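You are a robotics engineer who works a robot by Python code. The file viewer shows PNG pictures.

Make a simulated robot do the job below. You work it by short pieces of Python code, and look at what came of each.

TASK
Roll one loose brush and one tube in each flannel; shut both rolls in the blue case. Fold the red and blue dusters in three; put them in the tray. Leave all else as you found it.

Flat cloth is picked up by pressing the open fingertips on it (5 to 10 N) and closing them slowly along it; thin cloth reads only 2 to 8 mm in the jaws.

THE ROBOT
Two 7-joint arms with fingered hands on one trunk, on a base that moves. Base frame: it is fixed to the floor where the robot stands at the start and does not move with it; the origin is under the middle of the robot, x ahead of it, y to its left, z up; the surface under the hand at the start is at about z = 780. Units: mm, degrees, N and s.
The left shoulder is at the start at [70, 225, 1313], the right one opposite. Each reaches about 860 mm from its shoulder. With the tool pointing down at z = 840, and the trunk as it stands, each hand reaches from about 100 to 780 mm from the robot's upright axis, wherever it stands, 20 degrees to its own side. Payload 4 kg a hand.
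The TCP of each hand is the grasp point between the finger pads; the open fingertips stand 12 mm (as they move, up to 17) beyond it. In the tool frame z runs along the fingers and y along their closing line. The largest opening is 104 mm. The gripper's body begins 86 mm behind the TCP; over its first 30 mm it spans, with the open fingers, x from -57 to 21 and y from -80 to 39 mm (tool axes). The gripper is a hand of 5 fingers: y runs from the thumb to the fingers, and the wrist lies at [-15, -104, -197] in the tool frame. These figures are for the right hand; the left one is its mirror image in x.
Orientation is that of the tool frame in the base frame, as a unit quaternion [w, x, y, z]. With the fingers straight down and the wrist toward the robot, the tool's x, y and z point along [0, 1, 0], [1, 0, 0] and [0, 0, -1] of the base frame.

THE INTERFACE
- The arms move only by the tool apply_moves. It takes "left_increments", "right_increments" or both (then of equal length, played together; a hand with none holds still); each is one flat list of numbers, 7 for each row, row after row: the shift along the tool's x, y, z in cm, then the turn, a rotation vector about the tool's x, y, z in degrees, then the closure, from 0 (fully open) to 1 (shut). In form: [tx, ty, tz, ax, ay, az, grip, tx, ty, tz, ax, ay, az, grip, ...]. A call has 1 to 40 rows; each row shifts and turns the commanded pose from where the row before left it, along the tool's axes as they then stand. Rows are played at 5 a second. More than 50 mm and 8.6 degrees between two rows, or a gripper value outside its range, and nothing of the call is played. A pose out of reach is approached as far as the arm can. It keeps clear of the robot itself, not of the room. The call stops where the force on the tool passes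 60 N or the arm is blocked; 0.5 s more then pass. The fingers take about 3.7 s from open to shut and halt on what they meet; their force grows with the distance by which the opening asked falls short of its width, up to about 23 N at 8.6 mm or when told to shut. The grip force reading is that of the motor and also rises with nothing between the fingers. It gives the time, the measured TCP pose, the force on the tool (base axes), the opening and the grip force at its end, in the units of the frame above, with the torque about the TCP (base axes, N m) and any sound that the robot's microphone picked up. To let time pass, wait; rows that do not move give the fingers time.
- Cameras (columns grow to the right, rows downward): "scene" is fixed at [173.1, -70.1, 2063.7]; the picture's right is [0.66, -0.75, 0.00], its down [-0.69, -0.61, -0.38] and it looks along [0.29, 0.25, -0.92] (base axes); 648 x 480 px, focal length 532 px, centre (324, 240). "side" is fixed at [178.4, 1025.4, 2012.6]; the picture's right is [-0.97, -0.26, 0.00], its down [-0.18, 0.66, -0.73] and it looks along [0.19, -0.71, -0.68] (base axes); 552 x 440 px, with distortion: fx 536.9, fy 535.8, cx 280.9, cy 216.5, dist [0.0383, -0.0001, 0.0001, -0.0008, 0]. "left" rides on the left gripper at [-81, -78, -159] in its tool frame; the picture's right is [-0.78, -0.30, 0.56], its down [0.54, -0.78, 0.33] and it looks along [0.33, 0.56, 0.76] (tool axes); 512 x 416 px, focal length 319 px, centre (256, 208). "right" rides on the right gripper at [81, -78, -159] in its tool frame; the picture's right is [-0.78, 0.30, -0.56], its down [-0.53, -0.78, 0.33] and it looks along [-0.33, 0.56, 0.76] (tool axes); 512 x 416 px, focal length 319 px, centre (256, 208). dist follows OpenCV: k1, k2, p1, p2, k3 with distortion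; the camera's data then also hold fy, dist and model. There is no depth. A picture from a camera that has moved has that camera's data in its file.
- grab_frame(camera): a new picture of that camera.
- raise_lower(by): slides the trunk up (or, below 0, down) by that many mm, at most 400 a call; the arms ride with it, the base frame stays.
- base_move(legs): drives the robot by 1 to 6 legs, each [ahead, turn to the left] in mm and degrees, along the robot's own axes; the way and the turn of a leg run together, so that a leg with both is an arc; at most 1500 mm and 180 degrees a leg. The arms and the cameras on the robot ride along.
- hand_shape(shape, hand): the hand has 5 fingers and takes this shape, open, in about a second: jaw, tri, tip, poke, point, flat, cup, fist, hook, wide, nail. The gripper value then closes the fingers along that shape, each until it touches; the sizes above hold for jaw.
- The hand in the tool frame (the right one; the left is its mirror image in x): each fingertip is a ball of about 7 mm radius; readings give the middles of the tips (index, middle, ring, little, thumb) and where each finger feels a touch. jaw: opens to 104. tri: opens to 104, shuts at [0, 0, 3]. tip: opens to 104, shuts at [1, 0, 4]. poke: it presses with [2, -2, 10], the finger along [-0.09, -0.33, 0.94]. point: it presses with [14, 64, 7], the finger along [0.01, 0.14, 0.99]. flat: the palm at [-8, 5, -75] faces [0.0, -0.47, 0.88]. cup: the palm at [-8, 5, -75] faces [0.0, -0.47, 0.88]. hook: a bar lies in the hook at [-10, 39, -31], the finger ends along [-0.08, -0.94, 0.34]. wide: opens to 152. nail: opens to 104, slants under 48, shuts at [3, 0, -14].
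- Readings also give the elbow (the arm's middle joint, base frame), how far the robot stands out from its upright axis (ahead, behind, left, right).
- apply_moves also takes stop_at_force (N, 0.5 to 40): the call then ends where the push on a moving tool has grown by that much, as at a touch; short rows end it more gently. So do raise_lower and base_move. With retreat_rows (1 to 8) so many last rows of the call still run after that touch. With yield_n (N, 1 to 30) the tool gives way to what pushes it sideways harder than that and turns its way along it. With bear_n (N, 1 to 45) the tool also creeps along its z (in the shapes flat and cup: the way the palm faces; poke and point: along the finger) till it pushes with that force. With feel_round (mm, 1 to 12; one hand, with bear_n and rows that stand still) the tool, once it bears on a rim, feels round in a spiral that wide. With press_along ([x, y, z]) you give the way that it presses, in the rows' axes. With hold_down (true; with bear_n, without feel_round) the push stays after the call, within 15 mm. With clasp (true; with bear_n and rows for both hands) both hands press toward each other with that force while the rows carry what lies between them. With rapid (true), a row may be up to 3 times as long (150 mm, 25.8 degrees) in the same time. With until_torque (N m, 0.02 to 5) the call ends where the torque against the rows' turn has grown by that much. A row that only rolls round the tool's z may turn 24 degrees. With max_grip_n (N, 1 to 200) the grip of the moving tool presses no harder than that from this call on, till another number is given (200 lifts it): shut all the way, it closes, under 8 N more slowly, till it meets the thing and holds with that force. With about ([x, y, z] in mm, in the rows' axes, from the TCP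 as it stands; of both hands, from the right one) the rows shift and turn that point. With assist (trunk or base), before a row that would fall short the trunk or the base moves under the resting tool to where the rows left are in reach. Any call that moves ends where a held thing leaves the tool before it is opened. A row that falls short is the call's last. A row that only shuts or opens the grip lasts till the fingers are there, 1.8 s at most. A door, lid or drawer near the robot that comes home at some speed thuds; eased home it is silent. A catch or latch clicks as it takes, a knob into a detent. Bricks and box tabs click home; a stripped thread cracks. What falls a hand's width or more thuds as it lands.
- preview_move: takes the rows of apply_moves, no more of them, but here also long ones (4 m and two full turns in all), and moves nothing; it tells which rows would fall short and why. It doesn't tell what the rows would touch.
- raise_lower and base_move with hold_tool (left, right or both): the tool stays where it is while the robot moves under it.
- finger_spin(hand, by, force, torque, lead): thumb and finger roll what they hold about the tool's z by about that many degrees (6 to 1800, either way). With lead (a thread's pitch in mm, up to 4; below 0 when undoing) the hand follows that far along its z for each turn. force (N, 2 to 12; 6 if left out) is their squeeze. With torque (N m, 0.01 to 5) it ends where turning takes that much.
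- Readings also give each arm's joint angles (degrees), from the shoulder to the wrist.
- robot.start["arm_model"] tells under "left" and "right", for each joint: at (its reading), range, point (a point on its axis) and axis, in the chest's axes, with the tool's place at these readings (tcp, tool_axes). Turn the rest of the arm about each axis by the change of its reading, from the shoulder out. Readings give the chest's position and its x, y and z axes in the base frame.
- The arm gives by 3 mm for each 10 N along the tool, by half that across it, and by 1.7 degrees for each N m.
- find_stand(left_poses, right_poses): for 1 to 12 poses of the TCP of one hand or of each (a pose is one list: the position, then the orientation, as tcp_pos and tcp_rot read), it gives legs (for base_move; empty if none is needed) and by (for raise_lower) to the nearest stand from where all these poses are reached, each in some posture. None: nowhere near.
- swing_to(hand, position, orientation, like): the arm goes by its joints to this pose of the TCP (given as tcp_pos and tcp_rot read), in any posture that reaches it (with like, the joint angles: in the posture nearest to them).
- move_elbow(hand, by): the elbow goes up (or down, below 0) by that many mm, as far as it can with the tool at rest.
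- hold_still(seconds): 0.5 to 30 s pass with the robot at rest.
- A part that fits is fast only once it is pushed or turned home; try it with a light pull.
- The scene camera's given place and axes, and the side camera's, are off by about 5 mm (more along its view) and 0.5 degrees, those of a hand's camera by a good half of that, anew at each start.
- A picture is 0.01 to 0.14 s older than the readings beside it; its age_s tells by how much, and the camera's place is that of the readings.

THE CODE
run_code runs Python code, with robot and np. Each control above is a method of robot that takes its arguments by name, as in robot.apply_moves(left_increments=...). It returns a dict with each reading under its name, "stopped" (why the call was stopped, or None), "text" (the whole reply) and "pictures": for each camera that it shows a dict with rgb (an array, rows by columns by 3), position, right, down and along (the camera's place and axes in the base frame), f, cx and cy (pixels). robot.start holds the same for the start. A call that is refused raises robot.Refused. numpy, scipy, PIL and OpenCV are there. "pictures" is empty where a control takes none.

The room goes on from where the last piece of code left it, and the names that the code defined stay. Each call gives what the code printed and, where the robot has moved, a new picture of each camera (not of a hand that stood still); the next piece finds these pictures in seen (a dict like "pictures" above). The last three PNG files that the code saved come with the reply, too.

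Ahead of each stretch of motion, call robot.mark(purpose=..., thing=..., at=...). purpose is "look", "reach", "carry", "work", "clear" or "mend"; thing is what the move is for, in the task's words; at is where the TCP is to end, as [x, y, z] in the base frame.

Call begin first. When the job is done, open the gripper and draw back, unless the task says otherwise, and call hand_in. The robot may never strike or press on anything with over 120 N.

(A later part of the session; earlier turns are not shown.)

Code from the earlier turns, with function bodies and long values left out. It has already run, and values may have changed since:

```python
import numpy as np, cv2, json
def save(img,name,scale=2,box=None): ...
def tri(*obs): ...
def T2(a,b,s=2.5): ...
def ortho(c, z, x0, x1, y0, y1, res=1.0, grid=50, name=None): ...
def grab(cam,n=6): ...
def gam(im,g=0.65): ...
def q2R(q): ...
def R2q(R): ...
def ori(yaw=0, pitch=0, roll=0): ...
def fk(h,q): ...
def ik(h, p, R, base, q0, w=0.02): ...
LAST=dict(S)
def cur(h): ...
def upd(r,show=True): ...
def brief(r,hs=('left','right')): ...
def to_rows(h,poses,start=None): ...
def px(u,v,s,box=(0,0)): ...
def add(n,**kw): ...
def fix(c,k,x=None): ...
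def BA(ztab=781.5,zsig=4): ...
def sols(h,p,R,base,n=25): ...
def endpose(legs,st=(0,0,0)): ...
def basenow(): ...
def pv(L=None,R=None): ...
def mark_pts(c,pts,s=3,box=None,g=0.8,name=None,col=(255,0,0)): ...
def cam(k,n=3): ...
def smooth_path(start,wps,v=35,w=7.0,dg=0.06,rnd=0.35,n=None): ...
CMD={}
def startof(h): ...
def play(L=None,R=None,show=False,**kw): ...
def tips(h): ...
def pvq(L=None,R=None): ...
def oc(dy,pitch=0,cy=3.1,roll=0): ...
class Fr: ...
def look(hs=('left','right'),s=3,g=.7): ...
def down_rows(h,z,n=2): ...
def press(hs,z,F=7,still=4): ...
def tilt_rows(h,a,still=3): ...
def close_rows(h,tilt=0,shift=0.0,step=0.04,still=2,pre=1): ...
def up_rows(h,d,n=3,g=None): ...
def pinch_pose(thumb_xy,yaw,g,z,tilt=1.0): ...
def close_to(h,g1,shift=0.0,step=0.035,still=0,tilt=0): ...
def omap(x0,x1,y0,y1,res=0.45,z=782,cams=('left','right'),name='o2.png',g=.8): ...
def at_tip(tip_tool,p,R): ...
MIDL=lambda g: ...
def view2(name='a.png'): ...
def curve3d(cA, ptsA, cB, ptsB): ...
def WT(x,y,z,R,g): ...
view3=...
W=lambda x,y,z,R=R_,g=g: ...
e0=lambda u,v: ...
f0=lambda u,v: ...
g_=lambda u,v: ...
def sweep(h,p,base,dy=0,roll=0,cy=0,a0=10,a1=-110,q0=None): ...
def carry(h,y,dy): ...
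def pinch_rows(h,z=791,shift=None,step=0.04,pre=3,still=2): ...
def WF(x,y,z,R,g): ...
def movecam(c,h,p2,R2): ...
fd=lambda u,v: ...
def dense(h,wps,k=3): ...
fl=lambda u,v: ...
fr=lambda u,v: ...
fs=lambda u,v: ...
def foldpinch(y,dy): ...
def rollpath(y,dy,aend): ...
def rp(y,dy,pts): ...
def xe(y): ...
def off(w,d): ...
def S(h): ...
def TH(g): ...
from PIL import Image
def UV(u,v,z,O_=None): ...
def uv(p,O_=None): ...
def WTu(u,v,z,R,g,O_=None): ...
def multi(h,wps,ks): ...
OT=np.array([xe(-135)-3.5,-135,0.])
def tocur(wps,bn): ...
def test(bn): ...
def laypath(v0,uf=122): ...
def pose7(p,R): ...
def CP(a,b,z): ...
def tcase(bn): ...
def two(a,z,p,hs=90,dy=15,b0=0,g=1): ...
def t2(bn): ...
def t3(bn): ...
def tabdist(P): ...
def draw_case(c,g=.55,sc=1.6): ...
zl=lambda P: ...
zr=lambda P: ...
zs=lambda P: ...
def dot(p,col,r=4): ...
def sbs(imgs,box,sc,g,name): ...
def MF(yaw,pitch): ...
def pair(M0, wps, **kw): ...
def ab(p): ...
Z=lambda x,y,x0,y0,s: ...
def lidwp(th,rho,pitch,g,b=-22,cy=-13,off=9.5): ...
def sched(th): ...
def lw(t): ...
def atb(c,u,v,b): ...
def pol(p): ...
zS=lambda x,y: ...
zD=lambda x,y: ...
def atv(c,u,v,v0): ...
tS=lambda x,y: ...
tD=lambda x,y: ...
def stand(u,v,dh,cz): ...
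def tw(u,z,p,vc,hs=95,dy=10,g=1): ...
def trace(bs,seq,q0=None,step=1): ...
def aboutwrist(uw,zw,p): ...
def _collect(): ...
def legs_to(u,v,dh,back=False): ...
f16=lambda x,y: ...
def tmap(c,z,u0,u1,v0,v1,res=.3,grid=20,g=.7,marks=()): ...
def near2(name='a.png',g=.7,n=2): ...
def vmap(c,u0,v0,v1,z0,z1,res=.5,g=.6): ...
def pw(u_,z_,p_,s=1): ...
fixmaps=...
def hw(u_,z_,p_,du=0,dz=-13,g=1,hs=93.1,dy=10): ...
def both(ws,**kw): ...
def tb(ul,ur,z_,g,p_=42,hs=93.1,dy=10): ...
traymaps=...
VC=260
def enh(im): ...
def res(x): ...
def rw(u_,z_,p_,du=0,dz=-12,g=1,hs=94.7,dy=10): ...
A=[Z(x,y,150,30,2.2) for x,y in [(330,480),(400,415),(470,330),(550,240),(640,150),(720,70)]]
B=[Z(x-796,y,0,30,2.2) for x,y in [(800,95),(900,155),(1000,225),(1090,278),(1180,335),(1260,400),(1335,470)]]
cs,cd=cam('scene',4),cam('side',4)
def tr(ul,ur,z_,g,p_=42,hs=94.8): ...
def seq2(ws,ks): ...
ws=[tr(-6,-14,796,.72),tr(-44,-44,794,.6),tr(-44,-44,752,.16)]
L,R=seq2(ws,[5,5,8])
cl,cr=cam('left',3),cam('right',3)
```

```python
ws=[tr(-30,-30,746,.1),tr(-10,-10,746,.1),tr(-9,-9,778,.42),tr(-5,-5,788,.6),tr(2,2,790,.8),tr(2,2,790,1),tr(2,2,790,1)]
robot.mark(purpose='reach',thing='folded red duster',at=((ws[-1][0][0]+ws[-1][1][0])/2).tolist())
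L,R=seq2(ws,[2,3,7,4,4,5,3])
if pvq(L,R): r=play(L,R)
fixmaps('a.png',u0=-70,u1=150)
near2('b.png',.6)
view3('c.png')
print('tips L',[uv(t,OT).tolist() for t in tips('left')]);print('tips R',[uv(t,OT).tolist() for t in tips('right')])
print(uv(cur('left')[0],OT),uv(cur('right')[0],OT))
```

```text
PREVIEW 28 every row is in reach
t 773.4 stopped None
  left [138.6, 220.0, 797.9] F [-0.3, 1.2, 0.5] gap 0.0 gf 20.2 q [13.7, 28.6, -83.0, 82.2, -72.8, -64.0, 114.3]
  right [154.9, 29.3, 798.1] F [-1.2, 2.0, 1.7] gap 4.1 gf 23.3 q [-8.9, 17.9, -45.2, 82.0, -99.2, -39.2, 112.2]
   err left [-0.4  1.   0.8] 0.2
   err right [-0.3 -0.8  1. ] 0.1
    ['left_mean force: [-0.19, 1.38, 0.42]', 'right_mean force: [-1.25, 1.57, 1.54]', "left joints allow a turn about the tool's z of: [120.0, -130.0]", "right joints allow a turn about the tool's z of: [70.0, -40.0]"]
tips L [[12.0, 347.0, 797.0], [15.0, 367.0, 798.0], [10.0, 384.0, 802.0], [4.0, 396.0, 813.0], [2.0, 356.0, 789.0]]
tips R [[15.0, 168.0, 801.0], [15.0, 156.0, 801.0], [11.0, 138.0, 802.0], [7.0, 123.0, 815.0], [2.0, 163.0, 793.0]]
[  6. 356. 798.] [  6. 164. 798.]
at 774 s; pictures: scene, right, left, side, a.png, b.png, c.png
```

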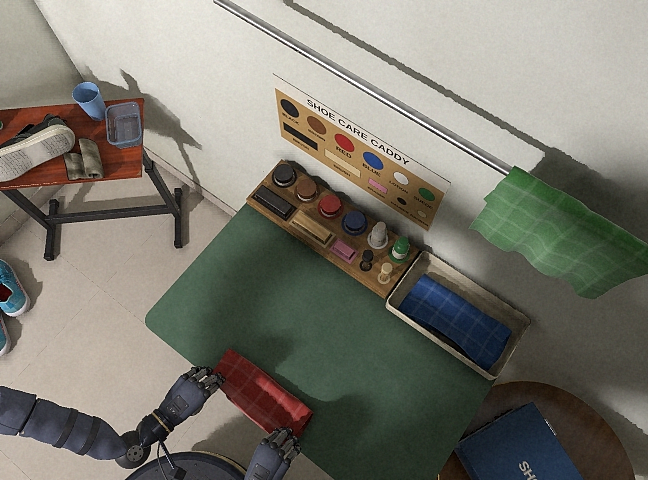

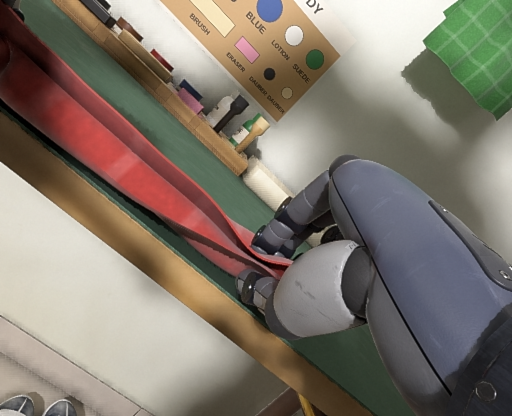

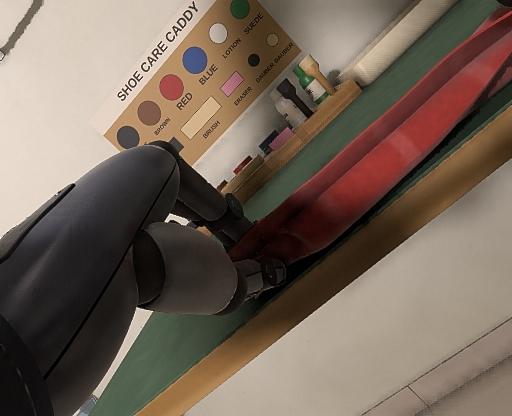

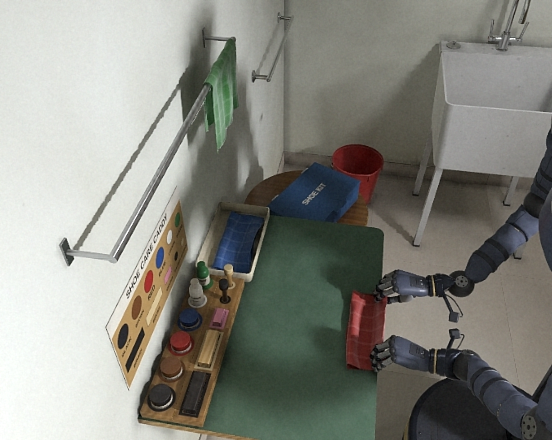

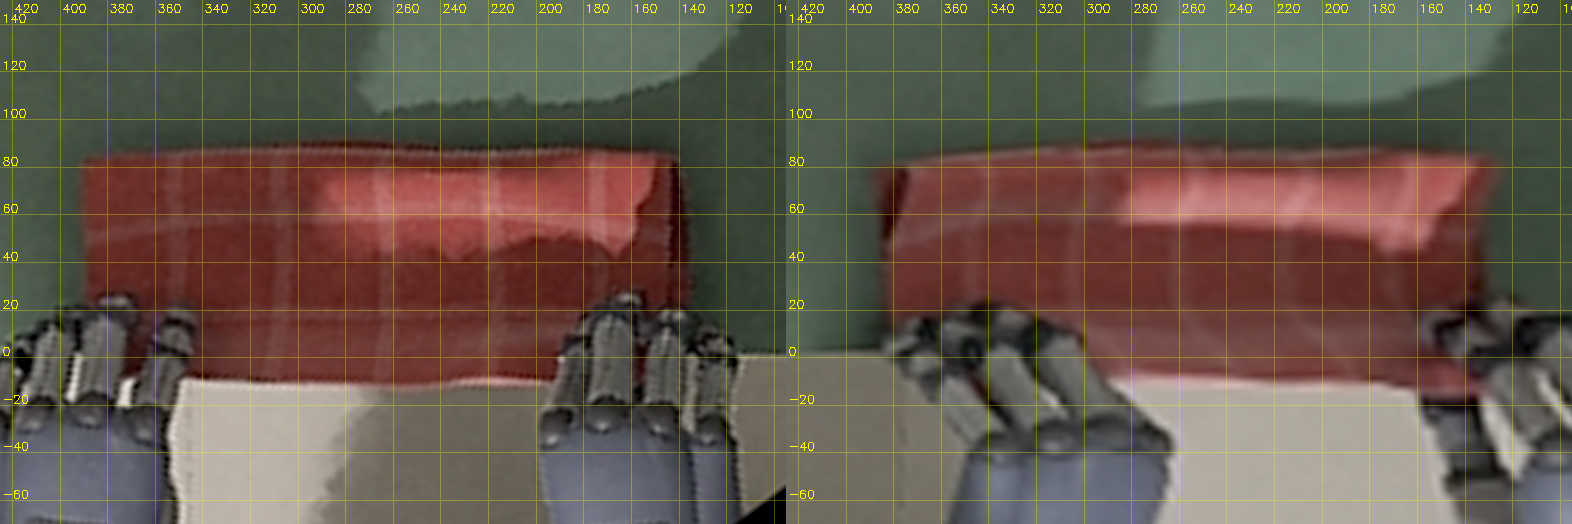

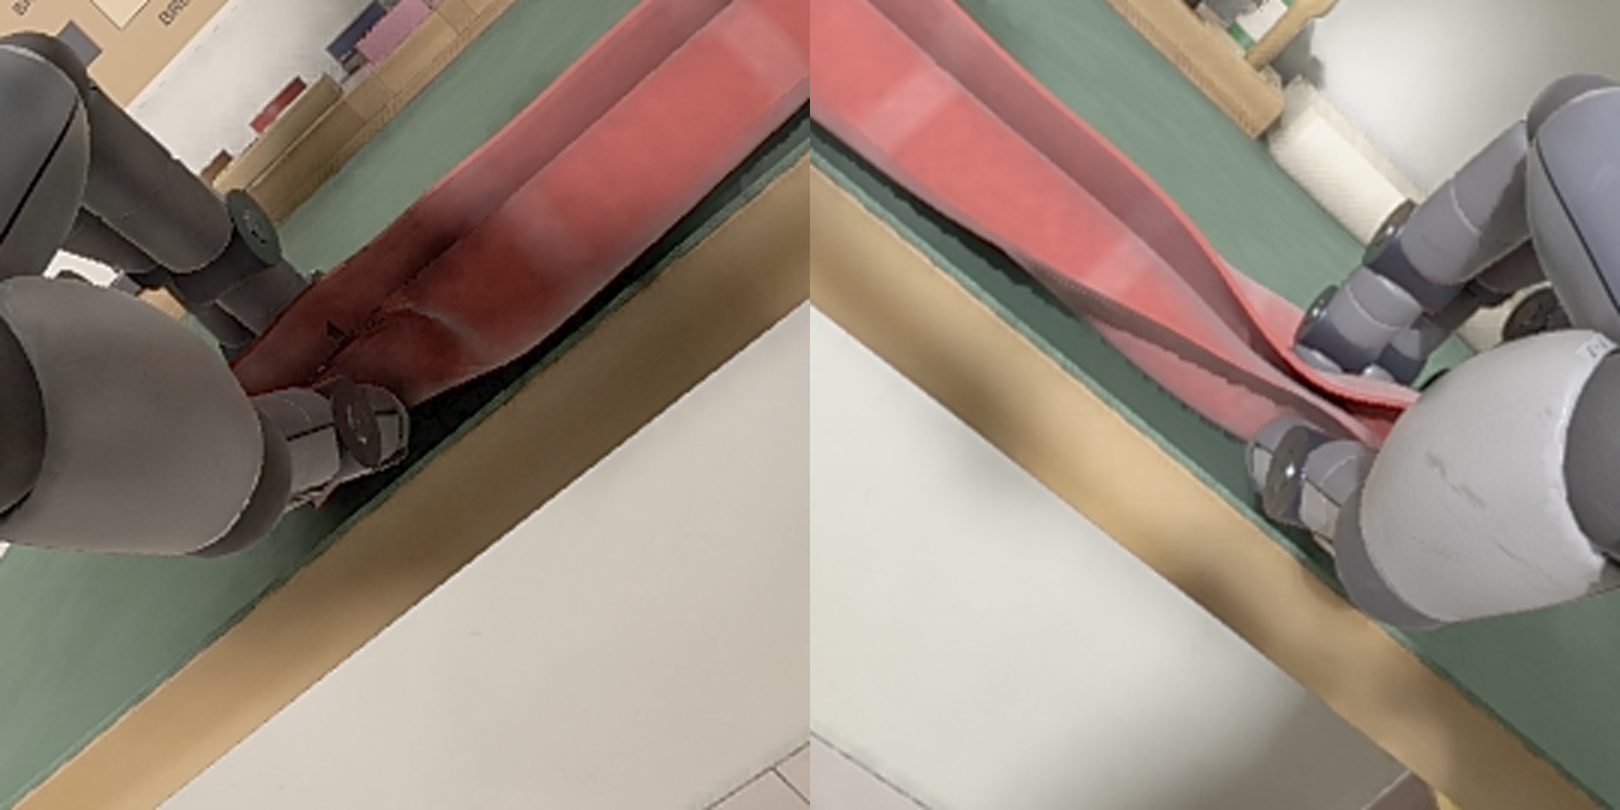

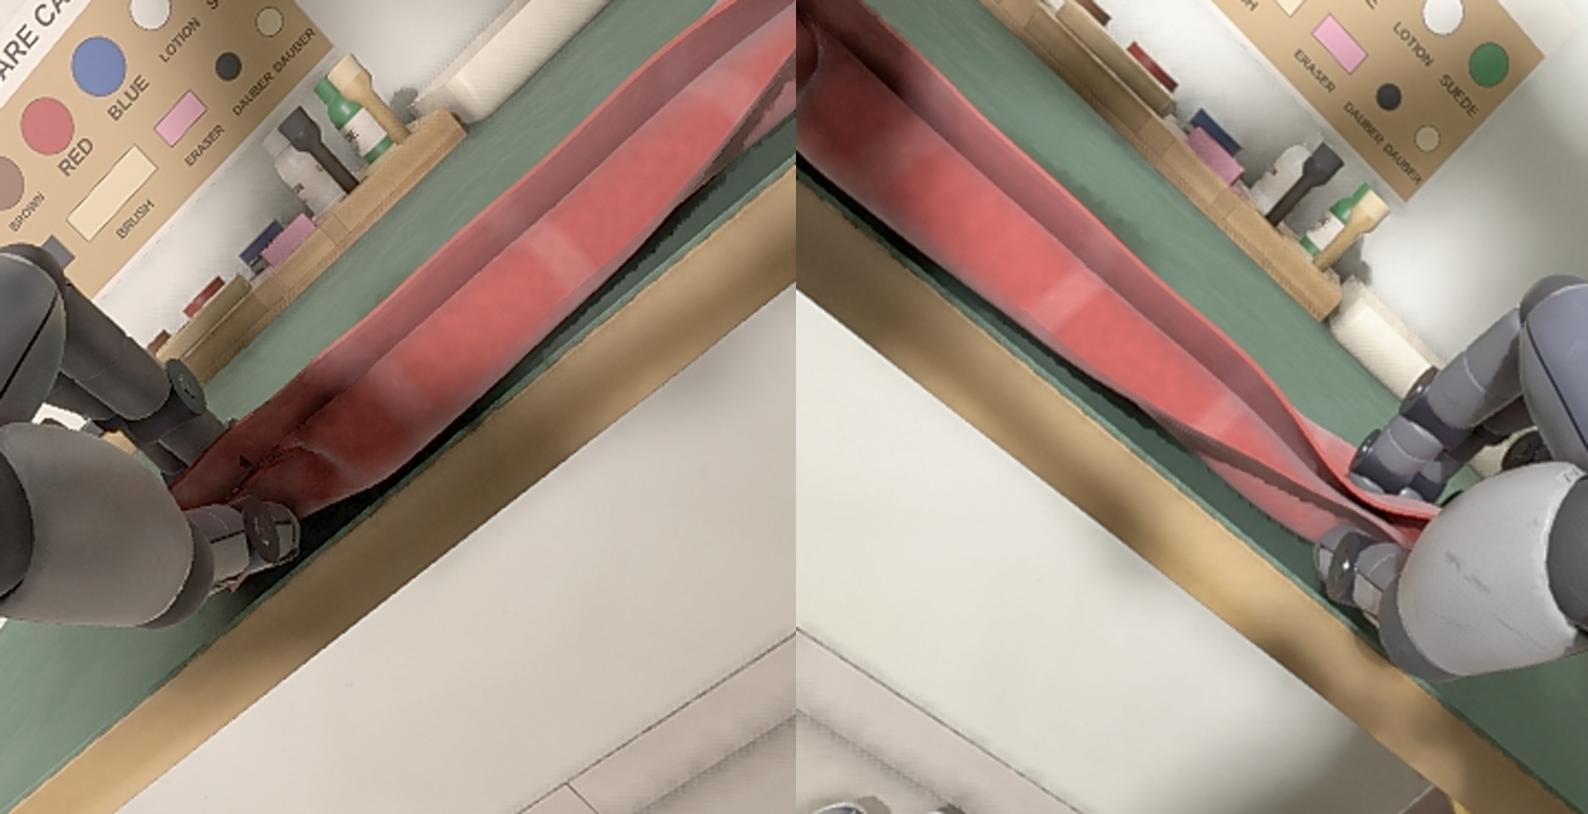

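```python
robot.mark(purpose='carry',thing='folded red duster',at=UV(85,VC,935,OT).tolist())
L,R=pair(MF(4.9,42),[pw(22,835,42),pw(55,885,30),pw(85,935,18)],v=11,w=3,rnd=.6)
print(len(L))
if pvq(L,R): r=play(L,R)
cl,cr=cam('left',3),cam('right',3)
Image.fromarray(np.vstack([vmap(c,85,VC-160,VC+160,820,980,.3,.6) for c in (cl,cr)])).save('b.png')
save(gam(cam('side',3)['rgb'],.8),'a.png',6,(300,240,440,380))
near2('c.png',.6)
```

```text
16
PREVIEW 16 every row is in reach
t 778.1 stopped None
  left [217.0, 226.3, 935.8] F [-0.4, 2.0, -2.5] gap 0.0 gf 23.0 q [34.0, 37.4, -73.2, 110.7, -9.5, -64.3, 71.8]
  right [234.5, 36.1, 936.2] F [-1.6, 0.5, -2.0] gap 2.3 gf 23.0 q [9.4, 22.7, -40.6, 110.3, -11.8, -58.8, 40.7]
   err left [-0.5  0.5  0.8] 0.2
   err right [ 0.8 -0.7  1.2] 0.2
    ["left joints allow a turn about the tool's z of: [80.0, -100.0]", "right joints allow a turn about the tool's z of: [60.0, -270.0]"]
at 778 s; pictures: scene, right, left, side, b.png, a.png, c.png
```

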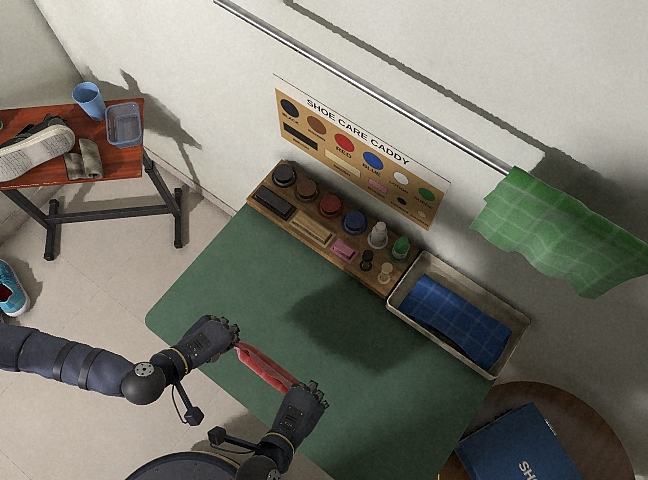

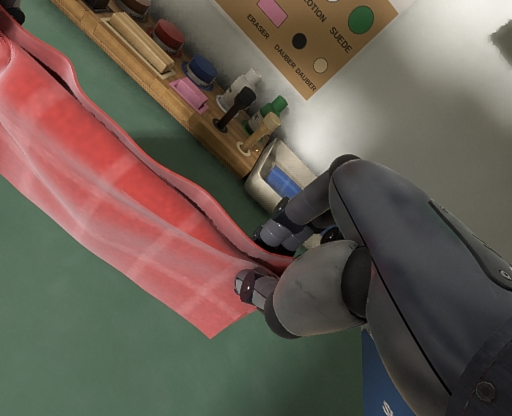

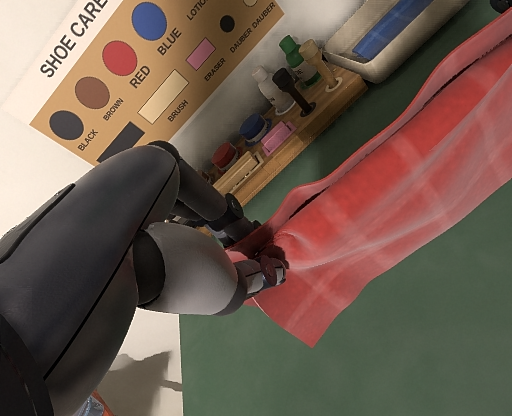

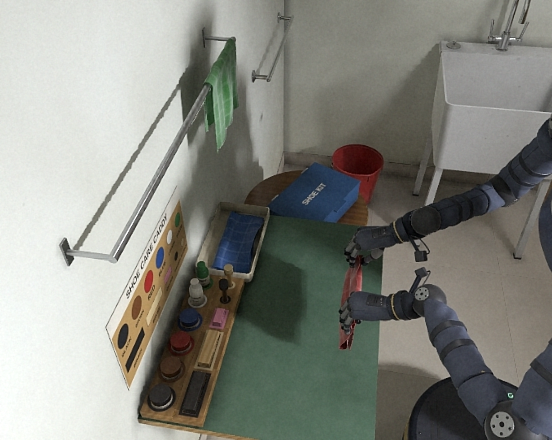

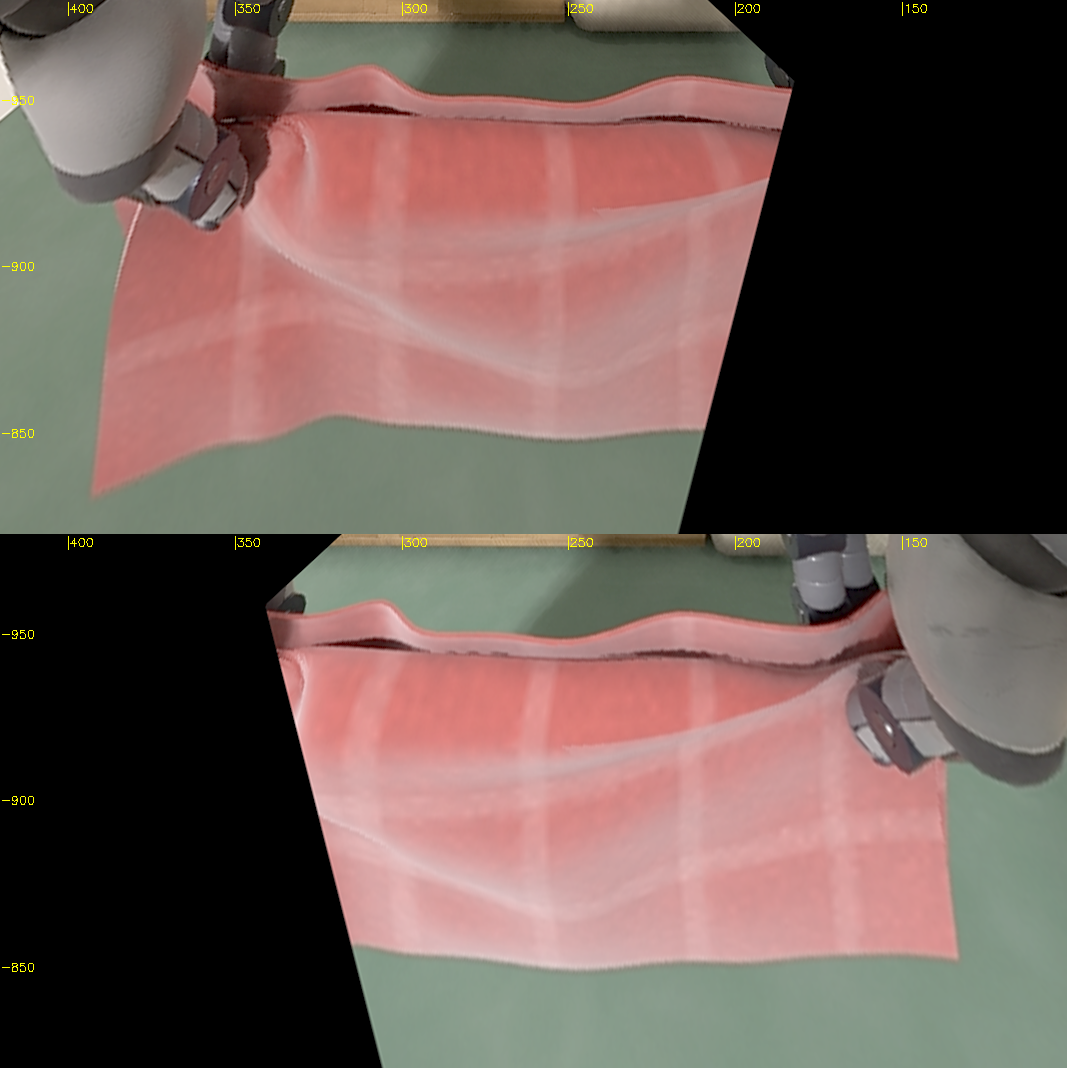

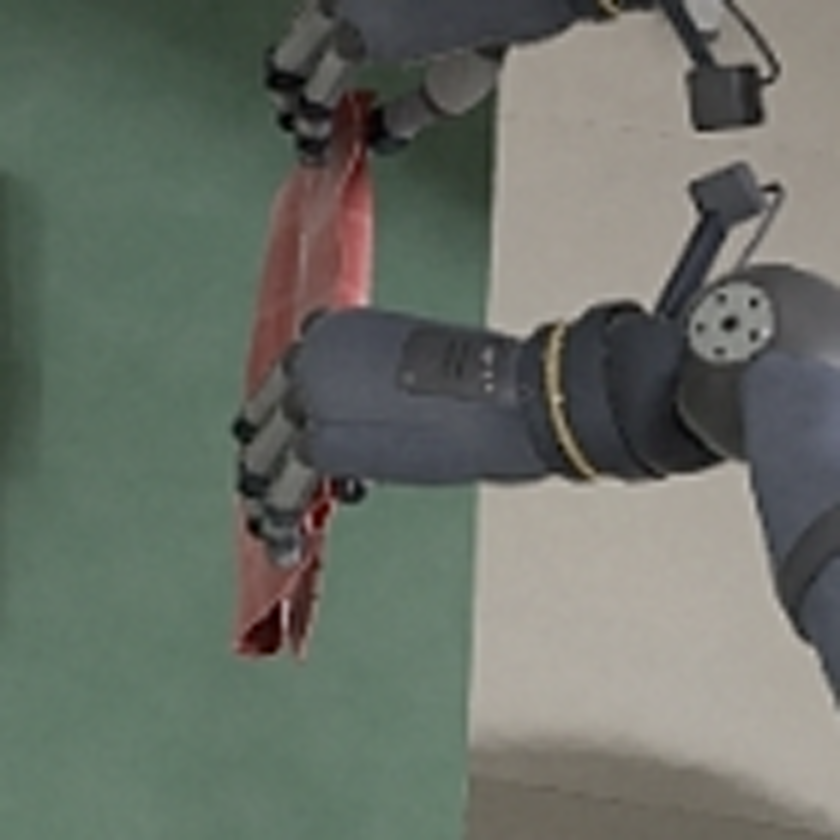

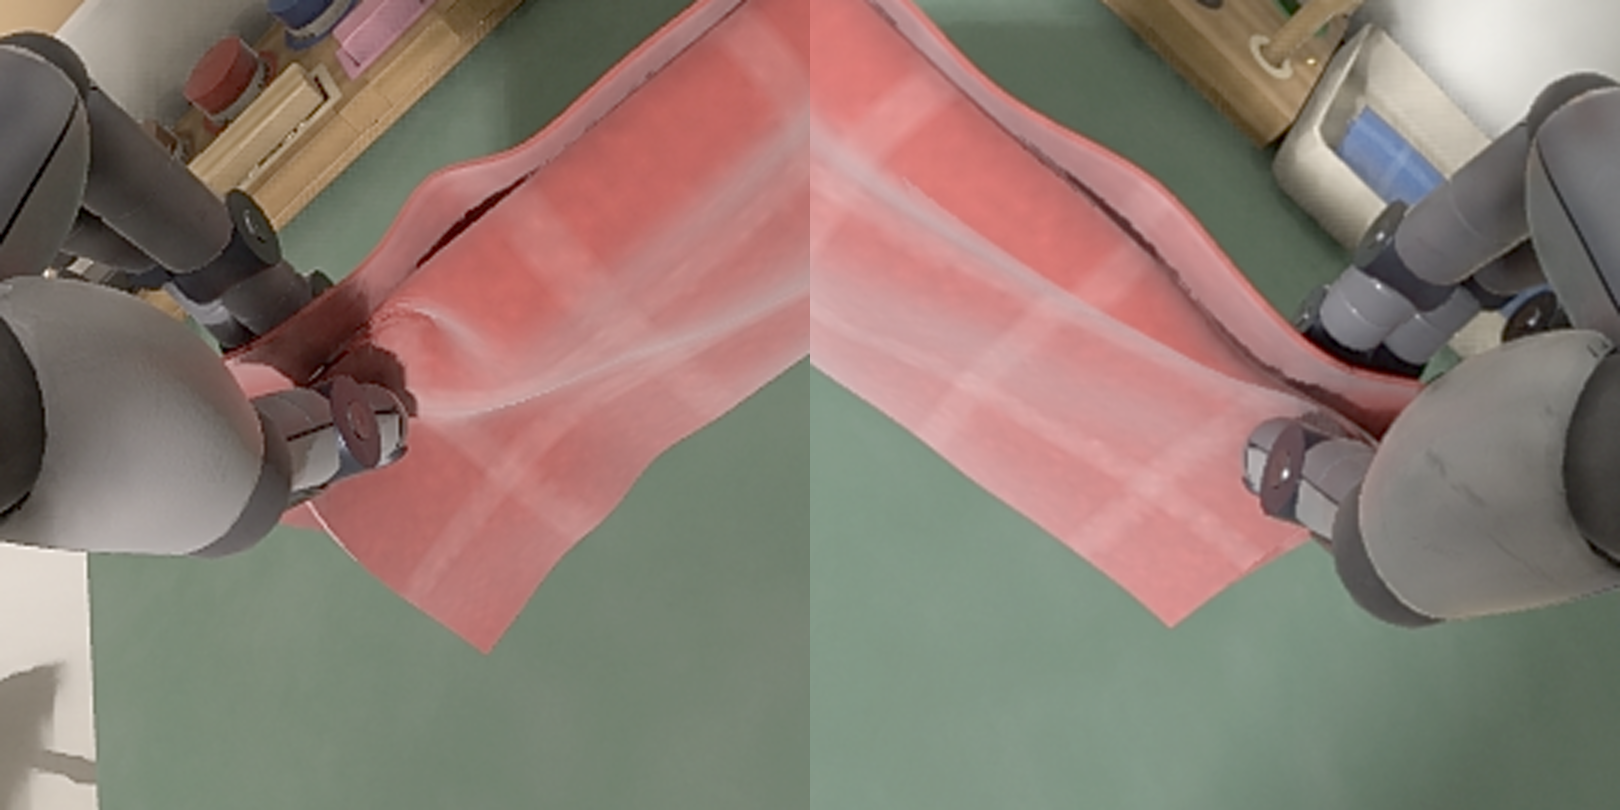

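```python
robot.mark(purpose='carry',thing='folded red duster',at=UV(312,56,935,OT).tolist())
r=robot.base_move(legs=[[100,-23],[157,8]]);upd(r,False);CMD.clear();brief(r)
print(r['robot x, y, heading'],uv(np.r_[r['robot x, y, heading'][:2],0],OT),uv(cur('left')[0],OT),uv(cur('right')[0],OT))
traymaps('a.png',z=795)
near2('c.png',.6)
```

```text
t 781.5 stopped None
  left [485.2, 52.8, 936.1] F [0.6, 1.0, -0.1] gap 0.0 gf 23.1 q [33.9, 37.4, -73.1, 110.7, -9.6, -64.3, 71.7]
  right [455.3, -135.5, 936.2] F [0.6, 0.6, 0.1] gap 2.3 gf 23.7 q [9.3, 22.6, -40.6, 110.4, -12.2, -59.0, 40.7]
[-35.0, 37.5, -9.4] [-183.  189.    0.] [337. 160. 936.] [291. -25. 936.]
at 782 s; pictures: scene, right, left, side, a.png, c.png
```

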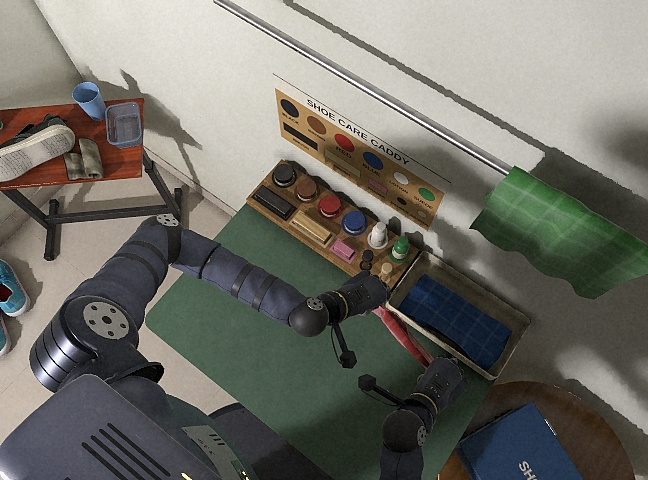

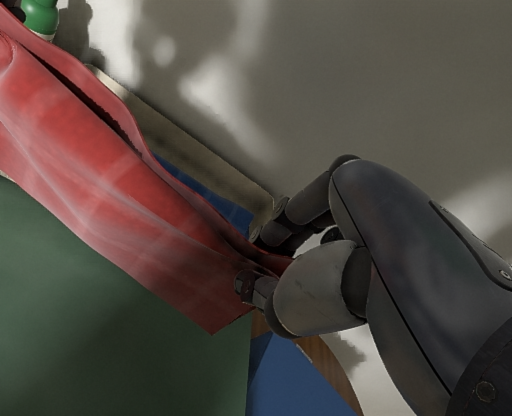

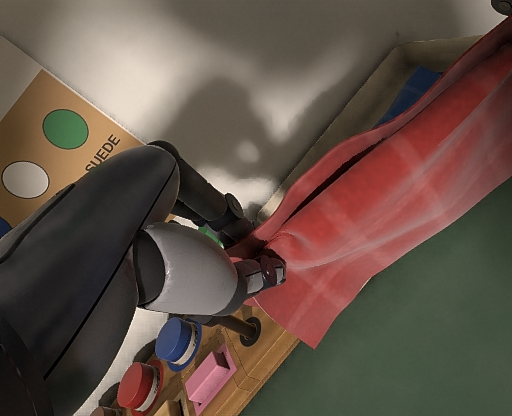

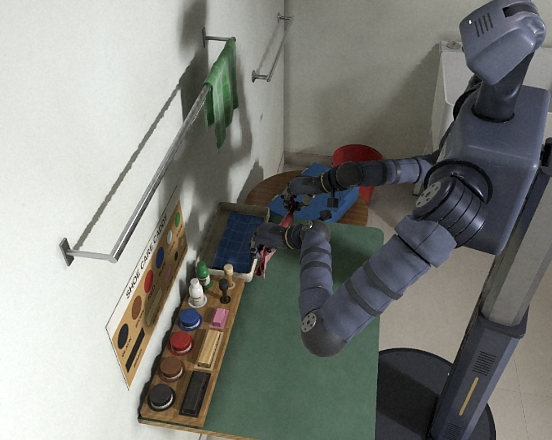

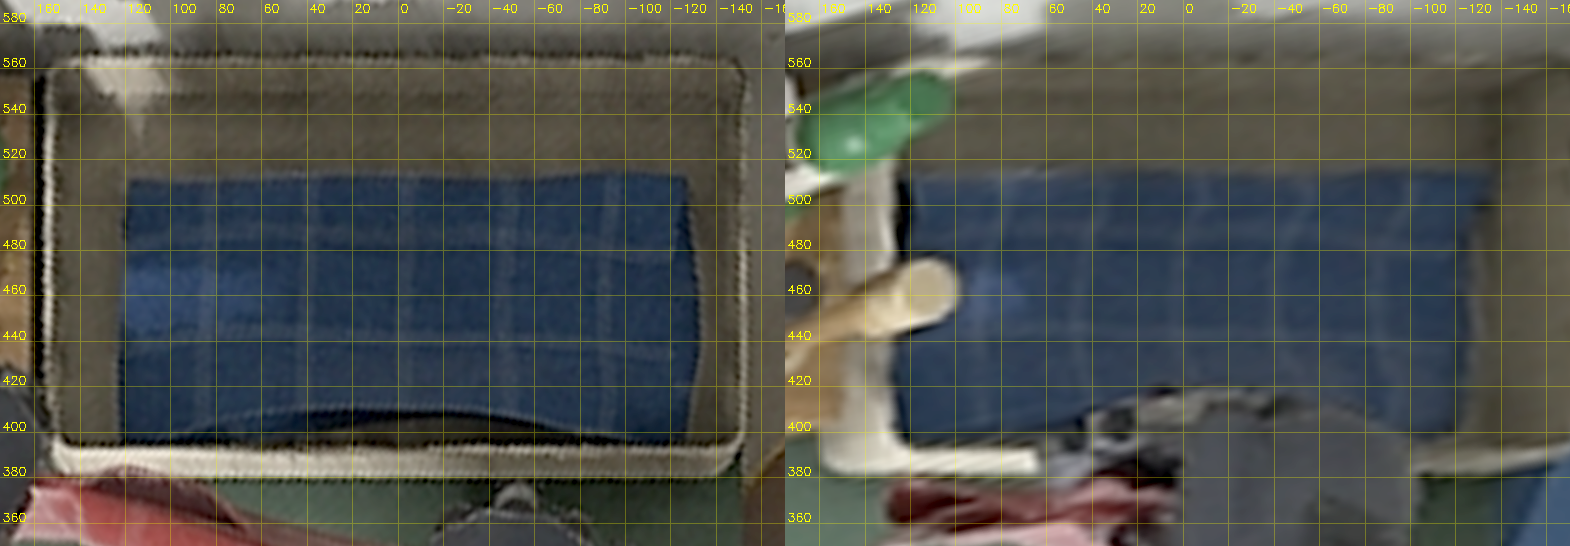

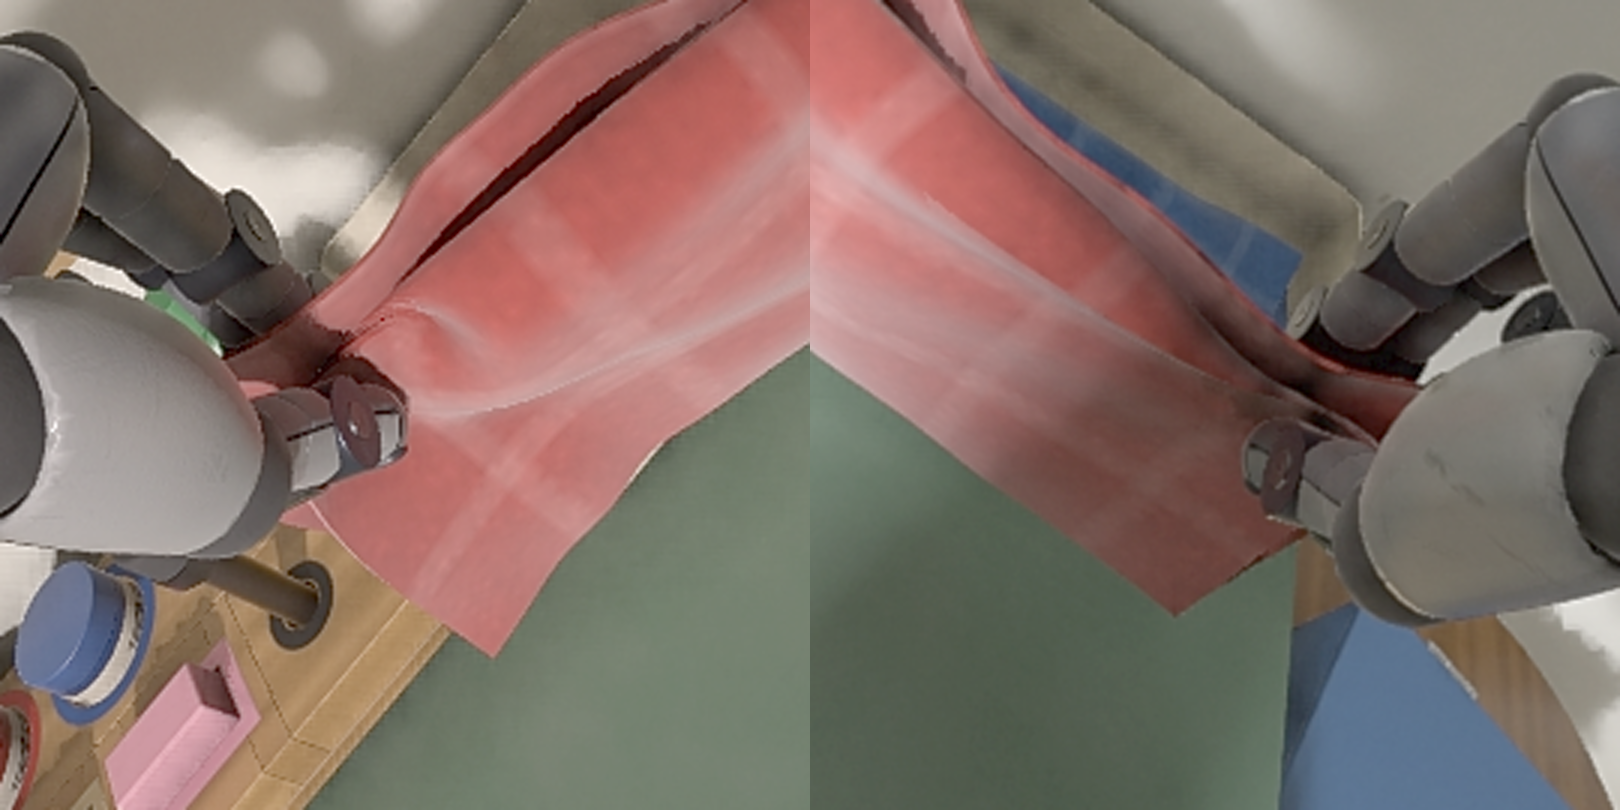

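```python
VC=-3
hd=LAST['robot x, y, heading'][2]
L,R=pair(MF(hd,18),[pw(395,958,21),pw(470,975,28),pw(518,984,35)],v=16,w=3.5,rnd=.6)
print(len(L),uv(L[-1][0],OT),uv(R[-1][0],OT),np.degrees((L[-1][1].inv()*oc(-10,35,4.9)).magnitude()),np.degrees((R[-1][1].inv()*oc(10,35,4.9)).magnitude()))
print([uv(p[0],OT).tolist() for p in L[::2]])
ok=pvq(L,R)
trace(basenow(),list(zip(L,R)),step=4)
```

```text
17 [517.  92. 984.] [519. -98. 984.] 0.36274447934369364 0.30429709125176396
[[340.0, 157.0, 937.0], [355.0, 139.0, 943.0], [371.0, 121.0, 949.0], [387.0, 103.0, 955.0], [410.0, 94.0, 961.0], [439.0, 92.0, 968.0], [469.0, 92.0, 974.0], [499.0, 92.0, 980.0], [517.0, 92.0, 984.0]]
PREVIEW 17 every row is in reach
left 0 [34, 37, -73, 110, -10, -65, 72] 0.0 elbow [ 139.  529. 1127.] wrist [ 194.  225. 1093.]
left 4 [37, 27, -71, 102, -11, -73, 73] 0.0 elbow [ 153.  473. 1113.] wrist [ 213.  169. 1101.]
left 8 [40, 19, -70, 92, -14, -75, 75] 0.0 elbow [ 166.  427. 1114.] wrist [ 242.  126. 1105.]
left 12 [44, 18, -69, 83, -17, -68, 76] 0.0 elbow [ 181.  415. 1127.] wrist [ 288.  124. 1101.]
left 16 [47, 16, -70, 74, -24, -61, 81] 0.0 elbow [ 190.  401. 1135.] wrist [ 322.  124. 1088.]
right 0 [10, 23, -41, 110, -11, -58, 40] 0.0 elbow [-132. -175. 1051.] wrist [ 136.  -25. 1093.]
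right 4 [21, 29, -41, 100, 6, -47, 32] 0.0 elbow [ -92. -216. 1081.] wrist [ 189.  -86. 1101.]
right 8 [32, 30, -46, 88, 20, -36, 22] 0.0 elbow [ -49. -235. 1111.] wrist [ 244. -130. 1106.]
right 12 [38, 25, -46, 75, 20, -27, 19] 0.0 elbow [ -10. -214. 1118.] wrist [ 289. -132. 1102.]
right 16 [42, 19, -46, 63, 17, -16, 18] 0.0 elbow [  20. -188. 1124.] wrist [ 323. -132. 1088.]
at 782 s; pictures: scene, side
```

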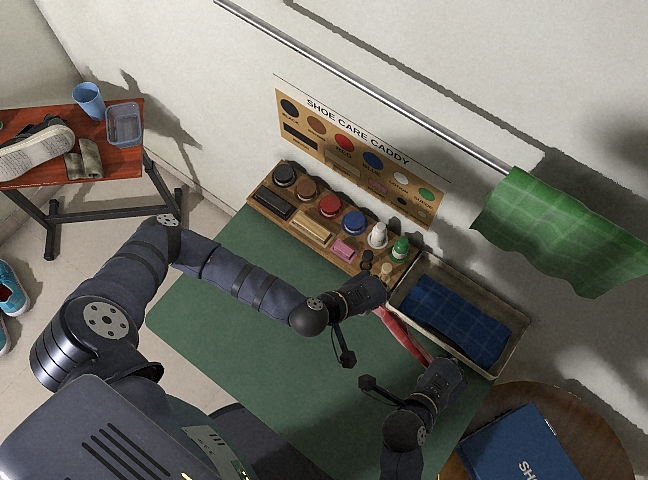

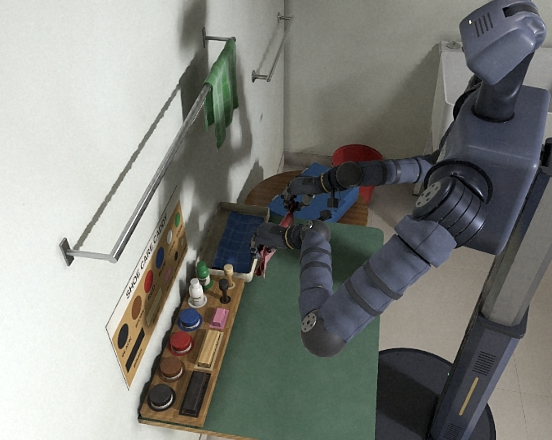

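```python
robot.mark(purpose='carry',thing='folded red duster',at=UV(518,VC,900,OT).tolist())
r=play(L,R)
if not r['stopped']:
    r=robot.raise_lower(by=-84);upd(r,False);CMD.clear();brief(r);print(r['chest position'])
print(uv(cur('left')[0],OT),uv(cur('right')[0],OT))
cl,cr=cam('left',3),cam('right',3)
Image.fromarray(np.vstack([vmap(c,518,VC-160,VC+160,770,930,.3,.6) for c in (cl,cr)])).save('b.png')
save(gam(cam('side',4)['rgb'],.6),'a.png',8,(190,170,310,300))
view3('c.png')
```

```text
t 785.7 stopped None
  left [671.0, 0.6, 983.3] F [0.2, 1.4, -0.3] gap 0.0 gf 23.3 q [46.2, 15.2, -69.1, 73.6, -24.4, -60.6, 80.4]
  right [688.1, -189.0, 984.1] F [-3.0, 0.6, -0.5] gap 2.0 gf 23.2 q [41.1, 18.7, -44.9, 63.1, 18.7, -16.0, 16.0]
   err left [ 0.3 -0.6 -0.5] 0.2
   err right [-0.1 -0.3 -0.1] 0.3
    ["left joints allow a turn about the tool's z of: [80.0, -80.0]", "right joints allow a turn about the tool's z of: [30.0, -10.0]"]
t 787.3 stopped None
  left [671.0, 1.6, 900.2] F [1.6, 2.2, -1.5] gap 0.0 gf 22.4 q [46.7, 15.5, -69.9, 73.7, -23.9, -60.9, 81.0]
  right [688.1, -188.4, 900.8] F [0.8, 0.5, -0.8] gap 1.7 gf 23.3 q [41.2, 18.8, -45.2, 63.1, 18.4, -16.0, 16.6]
[-35.7, 39.5, 1267.9]
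[518.  93. 900.] [519. -98. 901.]
at 788 s; pictures: scene, right, left, side, b.png, a.png, c.png
```

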